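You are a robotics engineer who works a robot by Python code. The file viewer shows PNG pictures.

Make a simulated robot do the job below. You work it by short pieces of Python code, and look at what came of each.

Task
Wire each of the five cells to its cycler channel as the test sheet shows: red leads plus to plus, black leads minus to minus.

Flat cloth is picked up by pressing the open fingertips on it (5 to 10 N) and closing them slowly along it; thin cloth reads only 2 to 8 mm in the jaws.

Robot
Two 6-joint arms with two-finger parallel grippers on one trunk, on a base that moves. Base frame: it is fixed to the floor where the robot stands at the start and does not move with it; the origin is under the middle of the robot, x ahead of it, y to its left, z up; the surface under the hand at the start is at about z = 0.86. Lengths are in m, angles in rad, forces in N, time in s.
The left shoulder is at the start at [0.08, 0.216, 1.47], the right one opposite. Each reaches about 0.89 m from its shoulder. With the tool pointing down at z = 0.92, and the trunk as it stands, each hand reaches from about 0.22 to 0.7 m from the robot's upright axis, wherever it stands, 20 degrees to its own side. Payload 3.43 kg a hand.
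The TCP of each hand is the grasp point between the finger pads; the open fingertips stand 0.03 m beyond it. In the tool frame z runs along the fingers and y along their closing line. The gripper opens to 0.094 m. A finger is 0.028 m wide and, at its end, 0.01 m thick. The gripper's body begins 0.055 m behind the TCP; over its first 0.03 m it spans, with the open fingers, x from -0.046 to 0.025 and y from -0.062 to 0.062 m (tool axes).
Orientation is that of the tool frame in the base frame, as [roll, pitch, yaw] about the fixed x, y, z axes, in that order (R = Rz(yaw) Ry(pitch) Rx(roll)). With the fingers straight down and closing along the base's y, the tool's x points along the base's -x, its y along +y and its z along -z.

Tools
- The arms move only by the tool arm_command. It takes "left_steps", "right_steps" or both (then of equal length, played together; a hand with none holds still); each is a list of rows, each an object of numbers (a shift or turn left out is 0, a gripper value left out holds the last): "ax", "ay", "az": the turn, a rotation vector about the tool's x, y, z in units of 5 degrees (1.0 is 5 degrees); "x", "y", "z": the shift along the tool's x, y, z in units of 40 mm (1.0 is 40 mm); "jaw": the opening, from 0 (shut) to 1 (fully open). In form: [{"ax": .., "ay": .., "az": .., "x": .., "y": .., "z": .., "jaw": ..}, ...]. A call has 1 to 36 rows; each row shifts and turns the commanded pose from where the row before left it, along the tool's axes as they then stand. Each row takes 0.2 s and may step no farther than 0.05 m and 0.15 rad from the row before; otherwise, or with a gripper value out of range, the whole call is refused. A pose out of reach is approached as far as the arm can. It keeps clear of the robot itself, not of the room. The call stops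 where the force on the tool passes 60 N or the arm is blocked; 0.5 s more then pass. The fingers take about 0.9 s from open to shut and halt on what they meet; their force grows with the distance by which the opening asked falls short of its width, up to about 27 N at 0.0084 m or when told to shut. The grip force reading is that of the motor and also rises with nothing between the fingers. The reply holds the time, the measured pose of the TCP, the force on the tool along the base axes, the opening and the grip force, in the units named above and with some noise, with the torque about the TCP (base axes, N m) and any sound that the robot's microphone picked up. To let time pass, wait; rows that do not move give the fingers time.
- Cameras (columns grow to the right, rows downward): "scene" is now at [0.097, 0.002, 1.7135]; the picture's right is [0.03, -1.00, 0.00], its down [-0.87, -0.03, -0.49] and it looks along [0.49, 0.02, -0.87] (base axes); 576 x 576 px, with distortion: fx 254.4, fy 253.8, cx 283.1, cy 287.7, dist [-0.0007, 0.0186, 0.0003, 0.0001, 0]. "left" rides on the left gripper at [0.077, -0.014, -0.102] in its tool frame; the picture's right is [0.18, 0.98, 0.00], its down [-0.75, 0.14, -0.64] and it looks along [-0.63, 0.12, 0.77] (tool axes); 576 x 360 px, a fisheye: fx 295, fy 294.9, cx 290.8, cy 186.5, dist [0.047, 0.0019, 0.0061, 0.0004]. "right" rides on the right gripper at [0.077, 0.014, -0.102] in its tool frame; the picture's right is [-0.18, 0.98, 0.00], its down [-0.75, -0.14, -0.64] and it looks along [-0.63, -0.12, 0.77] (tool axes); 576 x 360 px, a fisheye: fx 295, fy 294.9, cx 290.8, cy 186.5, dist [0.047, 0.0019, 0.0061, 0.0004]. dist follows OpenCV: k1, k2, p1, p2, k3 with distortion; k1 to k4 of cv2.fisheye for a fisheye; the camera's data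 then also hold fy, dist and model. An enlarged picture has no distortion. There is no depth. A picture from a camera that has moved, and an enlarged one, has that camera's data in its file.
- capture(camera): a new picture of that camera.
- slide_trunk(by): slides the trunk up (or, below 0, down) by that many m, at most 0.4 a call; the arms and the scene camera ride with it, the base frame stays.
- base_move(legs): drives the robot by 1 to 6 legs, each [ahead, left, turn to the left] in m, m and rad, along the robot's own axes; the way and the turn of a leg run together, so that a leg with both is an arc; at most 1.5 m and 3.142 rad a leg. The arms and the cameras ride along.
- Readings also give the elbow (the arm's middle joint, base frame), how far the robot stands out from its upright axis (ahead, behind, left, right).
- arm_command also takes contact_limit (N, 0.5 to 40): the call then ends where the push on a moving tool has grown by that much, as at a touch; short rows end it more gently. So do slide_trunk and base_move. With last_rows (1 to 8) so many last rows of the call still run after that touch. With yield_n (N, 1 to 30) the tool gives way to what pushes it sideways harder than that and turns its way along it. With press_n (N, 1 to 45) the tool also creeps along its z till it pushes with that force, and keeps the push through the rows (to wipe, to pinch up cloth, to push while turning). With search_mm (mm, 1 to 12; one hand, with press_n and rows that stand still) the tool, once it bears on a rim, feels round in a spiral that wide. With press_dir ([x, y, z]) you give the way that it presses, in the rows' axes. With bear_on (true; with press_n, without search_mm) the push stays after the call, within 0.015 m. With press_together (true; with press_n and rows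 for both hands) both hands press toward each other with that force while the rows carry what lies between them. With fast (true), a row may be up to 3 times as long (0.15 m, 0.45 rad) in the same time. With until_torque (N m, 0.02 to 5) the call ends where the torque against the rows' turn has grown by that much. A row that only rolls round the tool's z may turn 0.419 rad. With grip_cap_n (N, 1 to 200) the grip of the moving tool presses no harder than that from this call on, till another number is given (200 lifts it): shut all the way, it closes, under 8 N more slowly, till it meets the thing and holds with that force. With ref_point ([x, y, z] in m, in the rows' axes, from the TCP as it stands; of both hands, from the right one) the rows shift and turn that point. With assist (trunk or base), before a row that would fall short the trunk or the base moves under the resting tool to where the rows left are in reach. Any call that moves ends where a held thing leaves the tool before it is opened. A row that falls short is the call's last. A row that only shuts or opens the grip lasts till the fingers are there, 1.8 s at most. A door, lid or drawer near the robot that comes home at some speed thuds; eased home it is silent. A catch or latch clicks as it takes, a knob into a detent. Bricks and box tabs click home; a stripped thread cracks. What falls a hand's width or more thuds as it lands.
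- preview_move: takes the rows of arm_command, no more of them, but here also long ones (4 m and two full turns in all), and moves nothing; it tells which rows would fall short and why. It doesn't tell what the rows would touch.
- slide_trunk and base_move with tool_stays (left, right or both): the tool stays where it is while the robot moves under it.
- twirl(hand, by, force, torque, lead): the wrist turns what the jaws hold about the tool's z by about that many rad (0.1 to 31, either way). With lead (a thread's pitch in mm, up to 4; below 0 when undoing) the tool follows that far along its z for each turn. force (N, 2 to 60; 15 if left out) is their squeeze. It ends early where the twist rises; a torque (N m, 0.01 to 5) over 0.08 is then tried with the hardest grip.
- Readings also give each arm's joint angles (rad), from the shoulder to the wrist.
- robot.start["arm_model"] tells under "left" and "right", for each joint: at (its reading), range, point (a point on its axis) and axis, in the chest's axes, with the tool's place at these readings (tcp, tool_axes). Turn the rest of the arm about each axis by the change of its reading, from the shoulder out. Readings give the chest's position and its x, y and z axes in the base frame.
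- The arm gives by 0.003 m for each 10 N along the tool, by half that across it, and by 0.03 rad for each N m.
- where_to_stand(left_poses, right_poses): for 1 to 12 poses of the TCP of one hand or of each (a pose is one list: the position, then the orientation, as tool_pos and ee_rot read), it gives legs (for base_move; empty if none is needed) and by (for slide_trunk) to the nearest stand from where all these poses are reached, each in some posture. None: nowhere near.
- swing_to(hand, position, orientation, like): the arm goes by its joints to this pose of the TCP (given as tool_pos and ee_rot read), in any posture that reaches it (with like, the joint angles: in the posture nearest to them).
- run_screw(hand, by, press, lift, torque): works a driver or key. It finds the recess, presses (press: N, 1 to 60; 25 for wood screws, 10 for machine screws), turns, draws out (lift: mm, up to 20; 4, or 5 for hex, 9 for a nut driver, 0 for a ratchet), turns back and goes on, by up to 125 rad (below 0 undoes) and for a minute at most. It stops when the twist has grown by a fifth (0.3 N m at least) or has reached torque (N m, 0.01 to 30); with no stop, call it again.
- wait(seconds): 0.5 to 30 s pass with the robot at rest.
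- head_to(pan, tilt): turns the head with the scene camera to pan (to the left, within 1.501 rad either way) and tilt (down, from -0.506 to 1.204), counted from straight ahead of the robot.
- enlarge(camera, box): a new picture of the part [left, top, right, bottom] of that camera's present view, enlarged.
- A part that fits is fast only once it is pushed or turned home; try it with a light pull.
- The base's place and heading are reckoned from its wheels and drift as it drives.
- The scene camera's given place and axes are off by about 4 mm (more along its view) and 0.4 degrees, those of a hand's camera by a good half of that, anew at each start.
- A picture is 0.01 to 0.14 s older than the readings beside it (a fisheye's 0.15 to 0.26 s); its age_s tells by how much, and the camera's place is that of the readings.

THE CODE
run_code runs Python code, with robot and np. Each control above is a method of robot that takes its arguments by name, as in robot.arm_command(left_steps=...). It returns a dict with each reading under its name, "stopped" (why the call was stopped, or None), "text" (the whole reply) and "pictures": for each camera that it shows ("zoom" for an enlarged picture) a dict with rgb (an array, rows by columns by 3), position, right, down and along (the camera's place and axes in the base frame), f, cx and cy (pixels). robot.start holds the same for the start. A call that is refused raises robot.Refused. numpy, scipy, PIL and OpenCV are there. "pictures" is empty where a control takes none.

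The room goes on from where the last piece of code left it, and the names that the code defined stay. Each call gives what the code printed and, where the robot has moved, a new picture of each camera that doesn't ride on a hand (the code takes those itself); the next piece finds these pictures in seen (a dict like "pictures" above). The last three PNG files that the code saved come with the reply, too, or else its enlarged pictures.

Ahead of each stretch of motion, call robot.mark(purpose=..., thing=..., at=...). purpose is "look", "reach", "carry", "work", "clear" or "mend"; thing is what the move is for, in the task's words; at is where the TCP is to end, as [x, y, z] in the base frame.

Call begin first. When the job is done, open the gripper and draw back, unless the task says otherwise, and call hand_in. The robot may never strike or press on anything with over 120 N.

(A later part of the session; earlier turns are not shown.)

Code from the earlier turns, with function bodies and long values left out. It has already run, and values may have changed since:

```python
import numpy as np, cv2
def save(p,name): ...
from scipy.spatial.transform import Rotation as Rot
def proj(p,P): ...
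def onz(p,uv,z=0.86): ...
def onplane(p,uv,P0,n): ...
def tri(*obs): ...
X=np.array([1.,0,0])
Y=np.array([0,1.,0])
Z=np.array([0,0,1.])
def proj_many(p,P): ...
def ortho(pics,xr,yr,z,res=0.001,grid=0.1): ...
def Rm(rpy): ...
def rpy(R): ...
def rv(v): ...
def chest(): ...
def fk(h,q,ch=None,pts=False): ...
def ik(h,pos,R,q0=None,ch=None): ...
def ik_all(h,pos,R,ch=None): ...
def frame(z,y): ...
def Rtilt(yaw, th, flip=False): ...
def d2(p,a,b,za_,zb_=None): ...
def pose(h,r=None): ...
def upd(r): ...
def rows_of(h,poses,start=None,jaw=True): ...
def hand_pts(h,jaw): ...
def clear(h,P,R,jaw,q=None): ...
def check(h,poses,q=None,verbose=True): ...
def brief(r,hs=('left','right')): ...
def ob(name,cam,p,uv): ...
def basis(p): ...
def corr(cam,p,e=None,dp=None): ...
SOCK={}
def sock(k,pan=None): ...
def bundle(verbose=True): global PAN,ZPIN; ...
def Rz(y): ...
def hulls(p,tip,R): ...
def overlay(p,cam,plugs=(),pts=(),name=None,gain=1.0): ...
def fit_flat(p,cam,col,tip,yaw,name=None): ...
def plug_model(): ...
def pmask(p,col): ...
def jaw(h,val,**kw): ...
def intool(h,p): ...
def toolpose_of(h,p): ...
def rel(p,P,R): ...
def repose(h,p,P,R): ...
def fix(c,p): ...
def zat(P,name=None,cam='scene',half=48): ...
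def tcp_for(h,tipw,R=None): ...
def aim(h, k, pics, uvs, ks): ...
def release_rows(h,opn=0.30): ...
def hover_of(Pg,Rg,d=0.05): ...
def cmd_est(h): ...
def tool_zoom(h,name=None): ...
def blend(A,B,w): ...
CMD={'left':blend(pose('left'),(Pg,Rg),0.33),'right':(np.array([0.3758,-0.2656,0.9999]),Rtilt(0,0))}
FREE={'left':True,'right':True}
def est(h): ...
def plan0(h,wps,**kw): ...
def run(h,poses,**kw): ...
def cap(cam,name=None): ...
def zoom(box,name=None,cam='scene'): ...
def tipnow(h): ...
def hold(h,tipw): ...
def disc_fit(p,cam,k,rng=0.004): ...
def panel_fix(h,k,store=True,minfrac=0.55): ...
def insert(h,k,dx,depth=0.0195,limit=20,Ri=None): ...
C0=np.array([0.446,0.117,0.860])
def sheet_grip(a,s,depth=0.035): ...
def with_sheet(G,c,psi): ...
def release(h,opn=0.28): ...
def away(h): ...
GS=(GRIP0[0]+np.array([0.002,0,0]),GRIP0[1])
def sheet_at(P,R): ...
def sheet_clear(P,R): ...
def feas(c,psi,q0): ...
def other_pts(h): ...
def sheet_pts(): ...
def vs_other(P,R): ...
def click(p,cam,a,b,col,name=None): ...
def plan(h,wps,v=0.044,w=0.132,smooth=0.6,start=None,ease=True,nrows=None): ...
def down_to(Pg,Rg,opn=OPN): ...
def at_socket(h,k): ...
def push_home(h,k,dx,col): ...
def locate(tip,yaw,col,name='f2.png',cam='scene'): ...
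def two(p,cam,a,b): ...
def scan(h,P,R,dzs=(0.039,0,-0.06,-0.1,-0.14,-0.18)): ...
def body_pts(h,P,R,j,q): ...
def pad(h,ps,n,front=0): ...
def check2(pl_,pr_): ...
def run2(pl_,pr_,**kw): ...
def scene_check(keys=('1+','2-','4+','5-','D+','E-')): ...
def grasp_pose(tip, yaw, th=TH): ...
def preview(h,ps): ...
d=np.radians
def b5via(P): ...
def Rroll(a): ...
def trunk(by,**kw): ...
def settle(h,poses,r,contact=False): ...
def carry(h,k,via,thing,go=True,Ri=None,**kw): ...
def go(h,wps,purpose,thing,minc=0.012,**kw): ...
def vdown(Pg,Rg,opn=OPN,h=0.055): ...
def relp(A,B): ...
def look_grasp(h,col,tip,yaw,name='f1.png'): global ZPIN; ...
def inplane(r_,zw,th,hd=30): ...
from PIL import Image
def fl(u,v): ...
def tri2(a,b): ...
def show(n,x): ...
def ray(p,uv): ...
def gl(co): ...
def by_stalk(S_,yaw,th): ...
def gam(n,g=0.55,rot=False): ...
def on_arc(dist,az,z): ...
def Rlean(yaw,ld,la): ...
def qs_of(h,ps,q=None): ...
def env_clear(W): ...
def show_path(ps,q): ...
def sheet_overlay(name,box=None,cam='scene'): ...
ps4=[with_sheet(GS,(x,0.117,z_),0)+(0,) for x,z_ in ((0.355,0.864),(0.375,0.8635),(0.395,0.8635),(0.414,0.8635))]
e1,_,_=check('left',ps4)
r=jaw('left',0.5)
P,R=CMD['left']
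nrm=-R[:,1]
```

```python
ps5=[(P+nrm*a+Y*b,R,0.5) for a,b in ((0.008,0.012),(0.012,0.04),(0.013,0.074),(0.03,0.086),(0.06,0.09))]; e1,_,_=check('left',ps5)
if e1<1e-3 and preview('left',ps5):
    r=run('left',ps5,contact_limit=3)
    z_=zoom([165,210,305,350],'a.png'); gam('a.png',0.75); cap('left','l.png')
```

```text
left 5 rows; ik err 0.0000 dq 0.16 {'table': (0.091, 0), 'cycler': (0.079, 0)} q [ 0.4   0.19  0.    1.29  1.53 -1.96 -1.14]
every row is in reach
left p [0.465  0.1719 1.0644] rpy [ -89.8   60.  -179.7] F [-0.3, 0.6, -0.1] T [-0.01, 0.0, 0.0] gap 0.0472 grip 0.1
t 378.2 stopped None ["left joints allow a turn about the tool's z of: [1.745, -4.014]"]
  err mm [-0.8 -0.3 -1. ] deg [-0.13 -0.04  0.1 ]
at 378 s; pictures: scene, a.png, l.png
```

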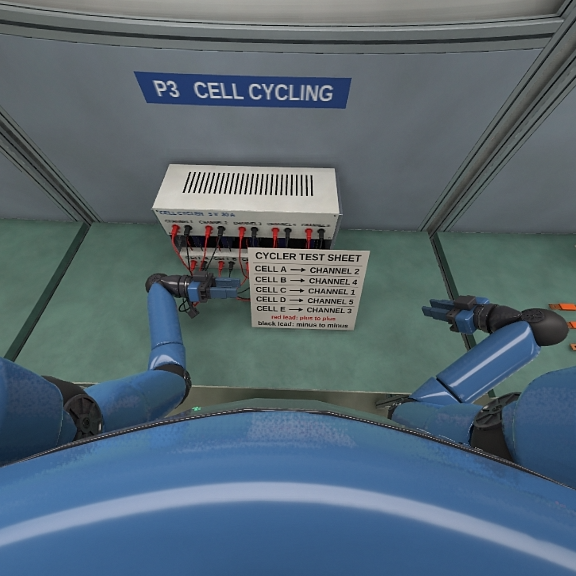

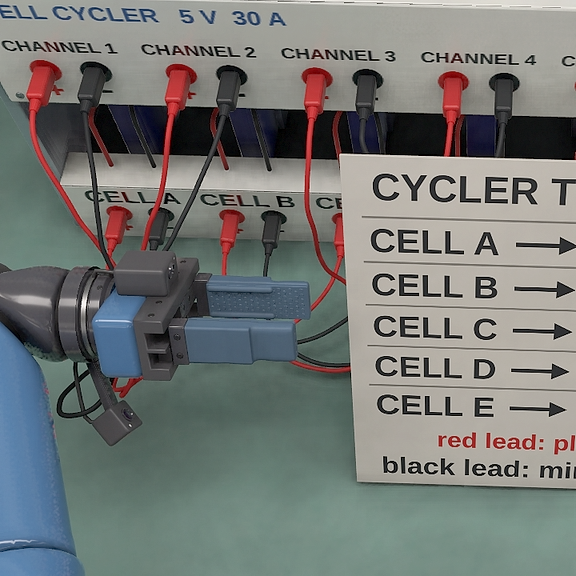

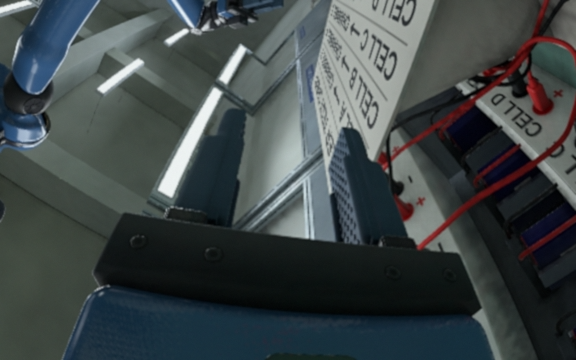

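```python
z_=zoom([168,280,216,328],'a.png'); gam('a.png',0.65)
Pl,Rl=est('left'); zr2=zat(Pl+Rl@np.array([0.06,-0.014,-0.11]),'b.png','right',half=40); gam('b.png',0.7,True)
```

```text
at 378 s; pictures: a.png, b.png
```

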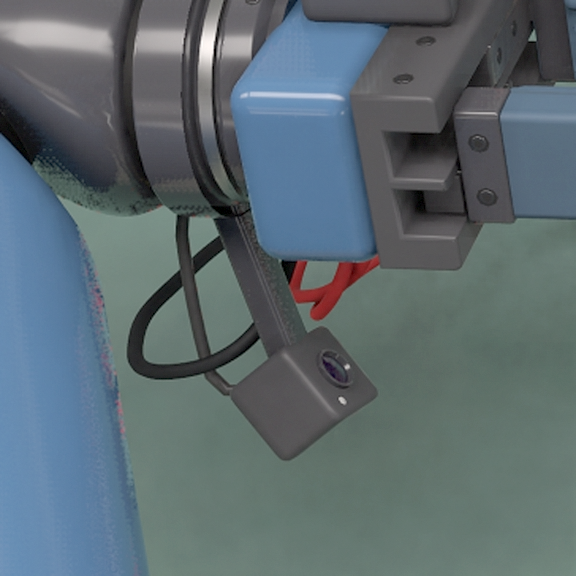

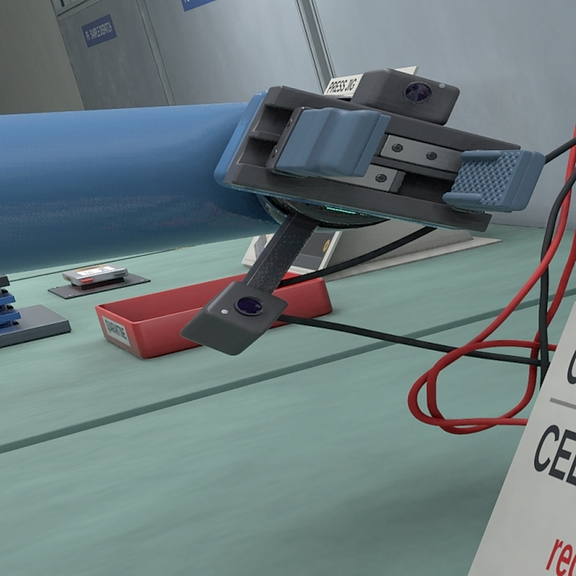

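```python
qs=corr('scene',z_); qr=corr('right',zr2)
def unrot(u,v): return (575-u,575-v)
def match(scpts,rpts):
    out=[]
    for uv in scpts:
        best=None
        for i in range(len(rpts)-1):
            for t in np.linspace(0,1,21):
                P_,m_=tri((qs,uv),(qr,unrot(*(np.array(rpts[i])*(1-t)+np.array(rpts[i+1])*t))))
                if best is None or m_[0]<best[1]: best=(P_,m_[0])
        print(uv,best[0].round(3),'tool',(Rl.T@(best[0]-Pl)).round(3),'miss %.4f'%best[1])
print('lens',tri((qs,(337,368)),(qr,unrot(248,305))),Pl+Rl@np.array([0.077,-0.014,-0.102]))
up=[(430,232),(350,262),(285,283),(240,298)]; lo=[(545,365),(400,340),(285,320),(235,311)]
print('scene left leg vs upper'); match([(218,247),(170,285),(140,325)],up)
print('scene left leg vs lower'); match([(218,247),(170,285),(140,325)],lo)
print('scene right leg vs upper'); match([(290,268),(250,338),(200,368)],up)
print('scene right leg vs lower'); match([(290,268),(250,338),(200,368)],lo)
```

```text
lens (array([0.4114, 0.2746, 1.0066]), [0.0012513030232477417, 0.0012513030232480127]) [0.4146 0.2739 1.005 ]
scene left leg vs upper
(218, 247) [0.444 0.311 1.01 ] tool [ 0.058  0.009 -0.139] miss 0.0002
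(170, 285) [0.434 0.322 1.007] tool [ 0.065  0.002 -0.15 ] miss 0.0001
(140, 325) [0.424 0.328 1.005] tool [ 0.072 -0.006 -0.156] miss 0.0001
scene left leg vs lower
(218, 247) [0.468 0.333 0.961] tool [ 0.089  0.055 -0.161] miss 0.0001
(170, 285) [0.45  0.338 0.972] tool [ 0.087  0.033 -0.166] miss 0.0003
(140, 325) [0.434 0.338 0.983] tool [ 0.086  0.014 -0.167] miss 0.0002
scene right leg vs upper
(290, 268) [0.438 0.29  1.012] tool [ 0.059  0.002 -0.118] miss 0.0001
(250, 338) [0.419 0.298 1.009] tool [ 0.071 -0.012 -0.126] miss 0.0001
(200, 368) [0.413 0.31  1.006] tool [ 0.077 -0.016 -0.138] miss 0.0006
scene right leg vs lower
(290, 268) [0.459 0.308 0.967] tool [ 0.087  0.044 -0.136] miss 0.0000
(250, 338) [0.429 0.307 0.987] tool [ 0.085  0.007 -0.135] miss 0.0001
(200, 368) [0.416 0.314 0.996] tool [ 0.084 -0.008 -0.142] miss 0.0000
at 378 s; pictures: none, as the robot has not moved
```

```python
pl_=[(sock(k)+X*0.0142,np.eye(3)) for k in ('C+','C-','D+','D-','E+','E-')]
g=zat(sock('D+')-X*0.02,None,'left',half=60); im=overlay(g,'left',pl_,gain=1.8); Image.fromarray(im).rotate(90).save('a.png')
g=zat(sock('E-')-X*0.02,None,'right',half=30); im=overlay(g,'right',pl_[4:],gain=1.5); Image.fromarray(im).rotate(180).save('b.png')
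P,R=CMD['left']
ps6=[(P+np.array(v),Rz(d(a))@R,0.5) for v,a in (((-0.02,-0.002,0.002),4),((-0.045,-0.002,0.004),9))]; check('left',ps6); preview('left',ps6); qs_of('left',ps6)
```

```text
left 2 rows; ik err 0.0000 dq 0.14 {'table': (0.118, 0), 'cycler': (0.149, 0)} q [ 0.47 -0.02  0.    1.56  1.56 -1.88 -1.08]
every row is in reach
[0.446 0.17  1.067] cam [0.383 0.276 1.001] j [ 0.42  1.42  1.55 -1.92 -1.1 ] 
[0.421 0.17  1.069] cam [0.349 0.27  1.003] j [ 0.47  1.56  1.56 -1.88 -1.08]
at 378 s; pictures: scene, a.png, b.png
```

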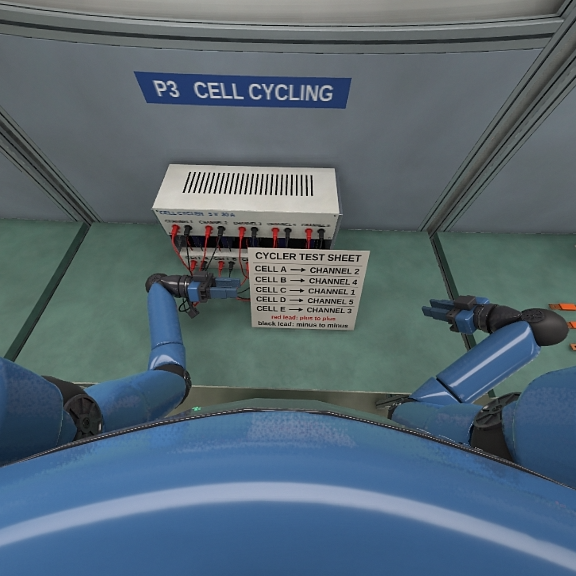

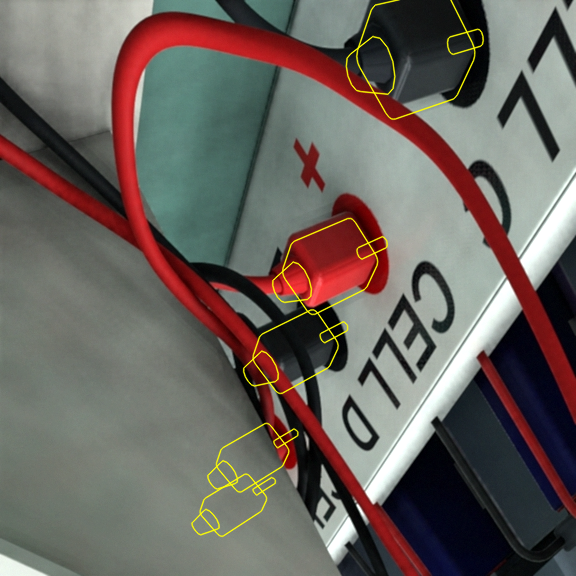

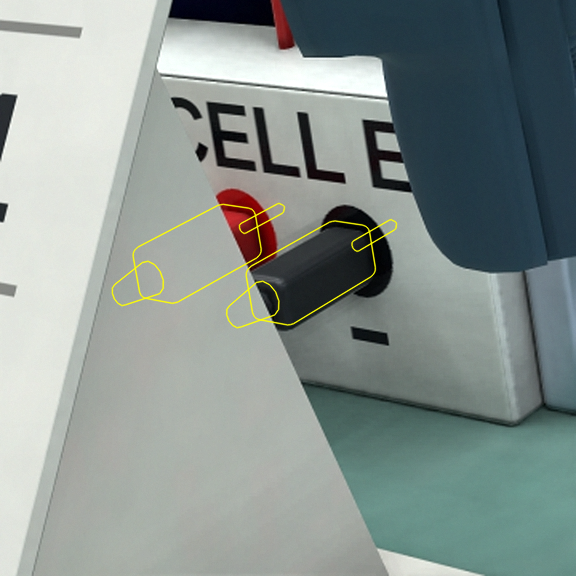

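```python
r=run('left',ps6,contact_limit=3)
z_=zoom([160,270,240,350],'a.png'); gam('a.png',0.7)
Pl,Rl=est('left'); zr2=zat(Pl+Rl@np.array([0.06,0.03,-0.11]),'b.png','right',half=50); gam('b.png',0.7,True)
```

```text
left p [0.4193 0.17   1.07  ] rpy [ -90.4   60.1 -171.3] F [0.3, 0.7, -0.5] T [-0.01, 0.01, 0.03] gap 0.0472 grip 0.0
t 380.6 stopped None ["left joints allow a turn about the tool's z of: [1.92, -4.014]"]
  err mm [-1.3 -0.1  0.9] deg [ 0.2  -0.05 -0.  ]
at 381 s; pictures: scene, a.png, b.png
```

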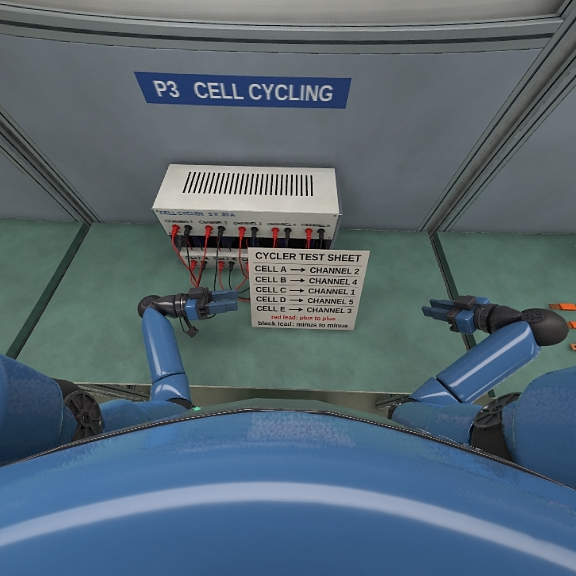

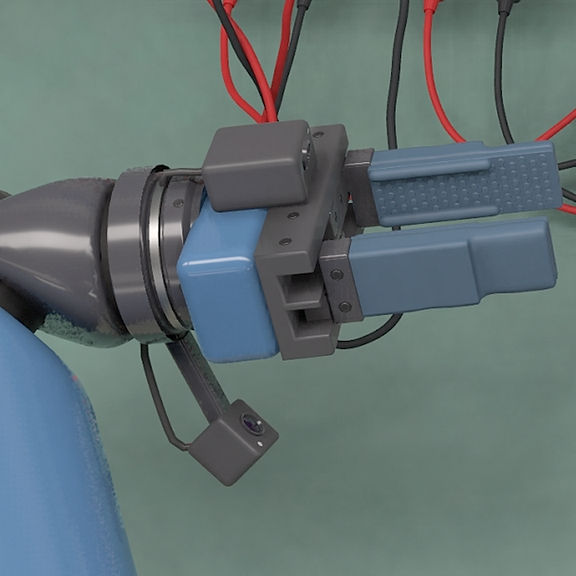

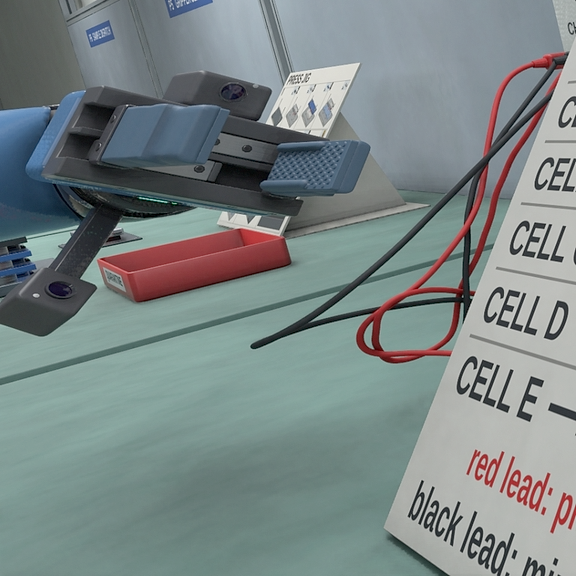

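```python
P,R=CMD['left']; Re=Rtilt(d(-45),d(55))
wl=[(P+np.array([-0.035,0.05,0.04]),Rot.from_rotvec(Rot.from_matrix(Re@R.T).as_rotvec()*0.3).as_matrix()@R,0.65),(np.array([0.38,0.42,1.14]),Re,1.0)]
psl=plan0('left',wl); e1,_,_=check('left',psl); qs_of('left',psl)
n=len(psl); psr=[(CMD['right'][0],CMD['right'][1],0.28+0.72*(i+1)/n) for i in range(n)]
if e1<1e-3 and preview('left',psl):
    robot.mark(purpose='clear',thing='wired cycler',at=wl[-1][0].tolist())
    r=run2(psl,psr)
    r=upd(robot.wait(seconds=1.0)); brief(r)
    plugs=[(sock(k)+X*0.0142,np.eye(3)) for k in SOCK]
    z_=zoom([162,212,262,322]); overlay(z_,'scene',plugs,name='a.png',gain=1.3)
    z_=zoom([236,205,376,345]); overlay(z_,'scene',plugs[:0]+[(sock(k)+X*0.0142,np.eye(3)) for k in SOCK if k[0] in '345'],name='b.png',gain=1.2)
    g=zat(sock('C-')-X*0.02,None,'left',half=60); im=overlay(g,'left',[(sock(k)+X*0.0142,np.eye(3)) for k in ('B+','B-','C+','C-','D+','D-')],gain=1.5); Image.fromarray(im).rotate(180).save('c.png')
```

```text
left 8 rows; ik err 0.0171 dq 0.16 {'table': (0.134, 0), 'cycler': (0.19, 0)} q [ 1.06  0.08  0.    2.02  1.12 -2.01 -1.24]
[0.412 0.182 1.079] cam [0.338 0.283 1.017] j [ 0.52  1.66  1.53 -1.9  -1.05] 
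[0.396 0.207 1.097] cam [0.318 0.31  1.044] j [ 0.61  1.82  1.47 -1.94 -1.01] 
[0.386 0.238 1.111] cam [0.303 0.341 1.067] j [ 0.71  1.93  1.41 -2.   -1.  ] 
[0.384 0.277 1.118] cam [0.295 0.379 1.084] j [ 0.8   1.98  1.35 -2.01 -1.03] ERR 0.008
[0.383 0.318 1.124] cam [0.288 0.418 1.099] j [ 0.89  2.01  1.28 -2.01 -1.08] ERR 0.014
[0.382 0.359 1.131] cam [0.282 0.455 1.113] j [ 0.96  2.02  1.22 -2.01 -1.14] ERR 0.017
[0.381 0.4   1.137] cam [0.275 0.491 1.127] j [ 1.03  2.02  1.15 -2.01 -1.21] ERR 0.016
[0.38 0.42 1.14] cam [0.272 0.508 1.133] j [ 1.06  2.02  1.12 -2.01 -1.24] ERR 0.015
at 381 s; pictures: none, as the robot has not moved
```

```python
Re=Rtilt(d(-20),d(62))
wl=[(P+np.array([-0.03,0.05,0.035]),Rot.from_rotvec(Rot.from_matrix(Re@R.T).as_rotvec()*0.3).as_matrix()@R,0.65),(np.array([0.40,0.42,1.14]),Re,1.0)]
psl=plan0('left',wl); e1,_,_=check('left',psl); qs_of('left',psl)
n=len(psl); psr=[(CMD['right'][0],CMD['right'][1],0.28+0.72*(i+1)/n) for i in range(n)]
if e1<1e-3 and preview('left',psl):
    robot.mark(purpose='clear',thing='wired cycler',at=wl[-1][0].tolist())
    r=run2(psl,psr)
    r=upd(robot.wait(seconds=0.5)); brief(r)
    plugs=[(sock(k)+X*0.0142,np.eye(3)) for k in SOCK]
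    z_=zoom([162,212,262,322]); overlay(z_,'scene',plugs,name='a.png',gain=1.3)
    z_=zoom([236,205,376,345]); overlay(z_,'scene',[(sock(k)+X*0.0142,np.eye(3)) for k in SOCK if k[0] in '345'],name='b.png',gain=1.2)
    g=zat(sock('C-')-X*0.02,None,'left',half=60); im=overlay(g,'left',[(sock(k)+X*0.0142,np.eye(3)) for k in ('B+','B-','C+','C-','D+','D-')],gain=1.5); Image.fromarray(im).rotate(180).save('c.png')
```

```text
left 10 rows; ik err 0.0000 dq 0.15 {'table': (0.13, 0), 'cycler': (0.189, 0)} q [ 1.06 -0.08  0.    2.15  1.07 -1.67 -1.05]
[0.415 0.179 1.076] cam [0.339 0.278 1.013] j [ 0.51  1.64  1.54 -1.87 -1.05] 
[0.404 0.198 1.089] cam [0.319 0.294 1.033] j [ 0.59  1.79  1.48 -1.86 -1.01] 
[0.395 0.219 1.101] cam [0.301 0.31  1.051] j [ 0.67  1.92  1.43 -1.86 -0.98] 
[0.392 0.246 1.109] cam [0.29  0.331 1.065] j [ 0.76  1.99  1.38 -1.86 -0.98] 
[0.393 0.277 1.115] cam [0.284 0.355 1.077] j [ 0.84  2.04  1.32 -1.85 -0.98] 
[0.395 0.309 1.12 ] cam [0.278 0.379 1.087] j [ 0.9   2.08  1.27 -1.83 -0.99] 
[0.396 0.341 1.126] cam [0.274 0.401 1.096] j [ 0.96  2.11  1.21 -1.8  -1.01] 
[0.398 0.372 1.132] cam [0.27  0.423 1.105] j [ 1.    2.13  1.16 -1.76 -1.02] 
[0.399 0.404 1.137] cam [0.267 0.444 1.113] j [ 1.04  2.15  1.1  -1.7  -1.04] 
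[0.4  0.42 1.14] cam [0.266 0.454 1.117] j [ 1.06  2.15  1.07 -1.67 -1.05] 
every row is in reach
left p [0.3997 0.4199 1.1405] rpy [-179.6   61.9  160.3] F [0.6, -0.3, 0.4] T [0.0, -0.02, -0.01] gap 0.094 grip 0.0
right p [ 0.4097 -0.42    1.081 ] rpy [-179.8   42.1 -139.9] F [0.0, -0.2, -0.6] T [-0.02, -0.02, 0.01] gap 0.0941 grip 0.0
t 383.0 stopped None ["left joints allow a turn about the tool's z of: [1.92, -4.014]", "right joints allow a turn about the tool's z of: [4.189, -1.745]"]
  err mm [-0.3 -0.1  0.5] deg [-0.15  0.18 -0.13]
  err mm [ 0.4 -0.7  1.3] deg [ 0.01 -0.08 -0.05]
left p [0.3997 0.42   1.1404] rpy [-179.6   62.1  160.5] F [0.1, 1.1, 0.5] T [-0.01, -0.01, 0.0] gap 0.094 grip 0.1
right p [ 0.4096 -0.42    1.081 ] rpy [-179.8   42.1 -139.9] F [-0.2, -0.3, -1.0] T [0.03, 0.0, 0.01] gap 0.0941 grip 0.2
t 383.5 stopped None []
at 383 s; pictures: scene, a.png, b.png, c.png
```

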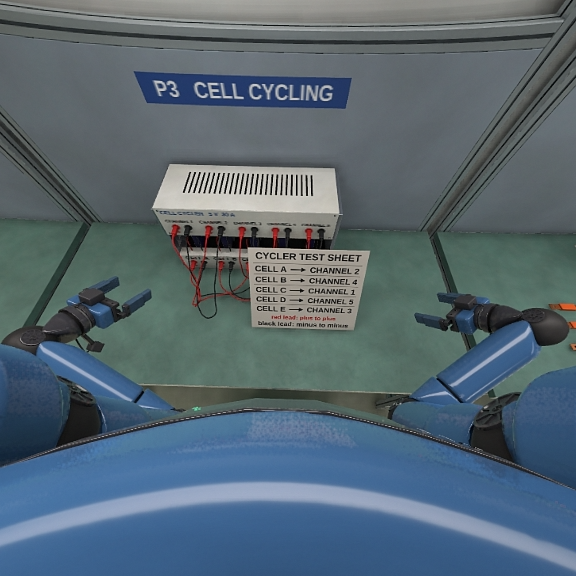

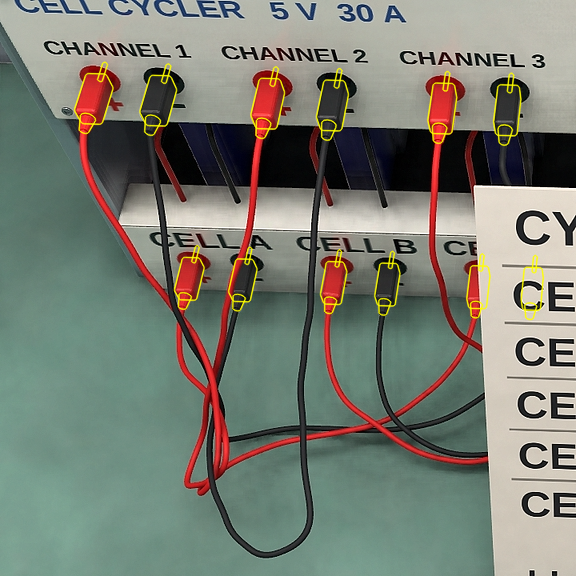

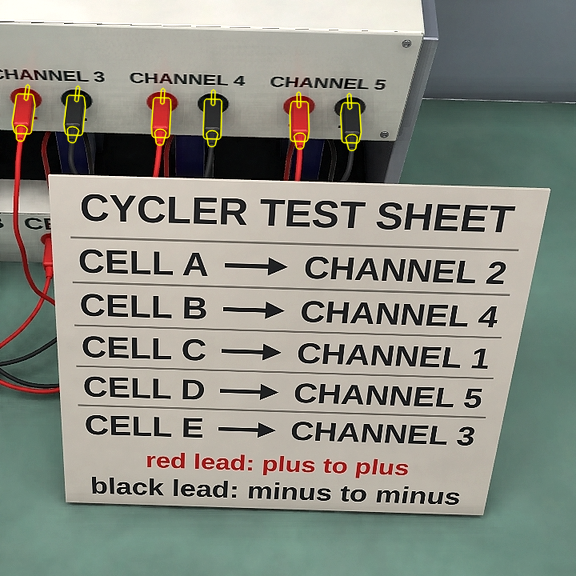

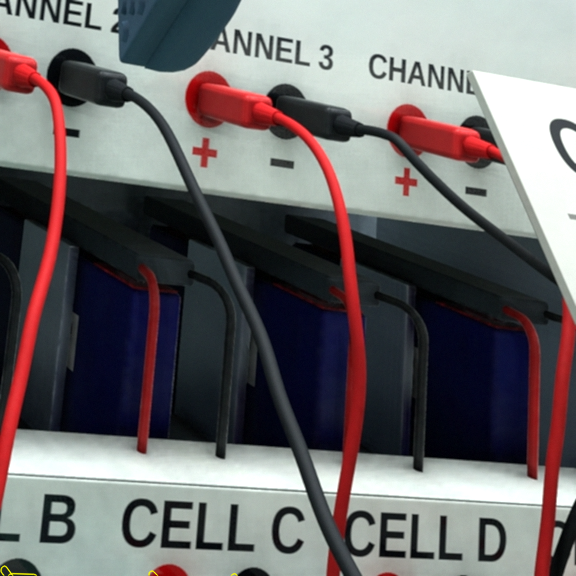

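```python
p0=robot.start['pictures']['scene']; q0=corr('scene',p0); q1=corr('scene',z_)
cn=[C0,C0+[0,-0.358,0]]
im=cv2.resize(p0['rgb'][205:345,236:376],(560,560),interpolation=cv2.INTER_CUBIC)
for c_ in cn:
    u=(proj(q0,c_)-[236,205]+0.5)*4; cv2.drawMarker(im,(int(u[0]),int(u[1])),(255,0,255),cv2.MARKER_CROSS,11,1)
Image.fromarray(im).save('a.png')
now=[onz(q1,(66,503),0.86),onz(q1,(484,516),0.86)]
print([((a-b)*1e3).round(1) for a,b in zip(now,cn)],'yaw %.1f'%np.degrees(np.arctan2(now[1][0]-now[0][0],now[0][1]-now[1][1])))
Image.fromarray(np.concatenate([p0['rgb'],cap('scene')['rgb']],1)).save('b.png')
```

```text
[array([-26.8,   2.2,   0. ]), array([-26.8,  -1.9,   0. ])] yaw -0.0
at 383 s; pictures: a.png, b.png
```

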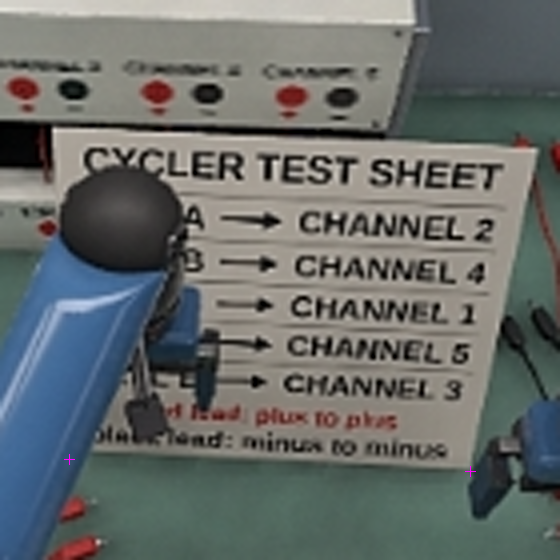

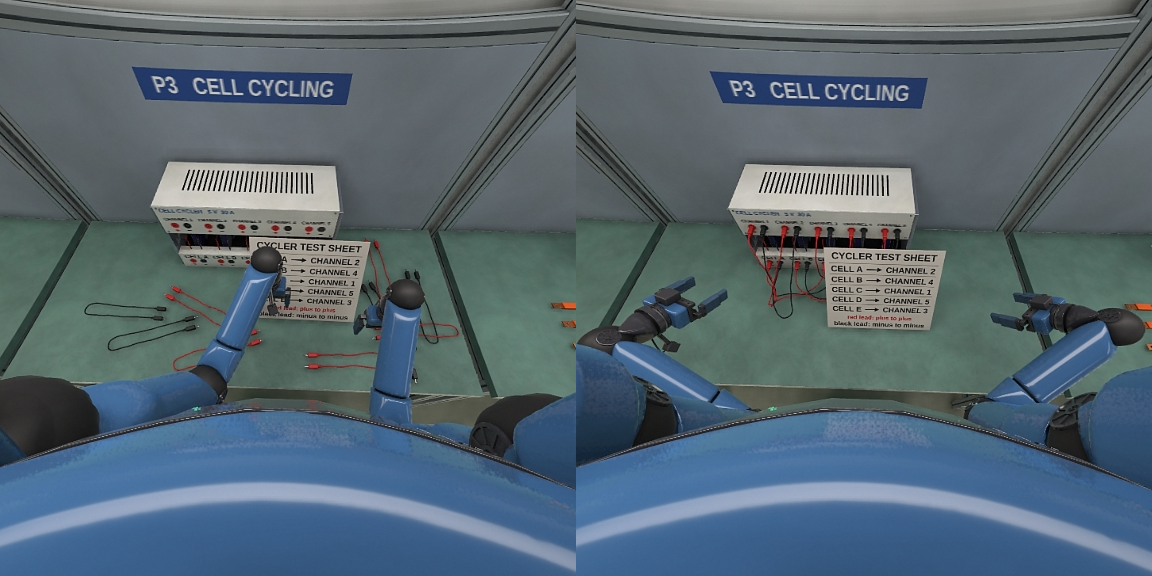

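Request:
hand_in()

```text
Handed in.
```

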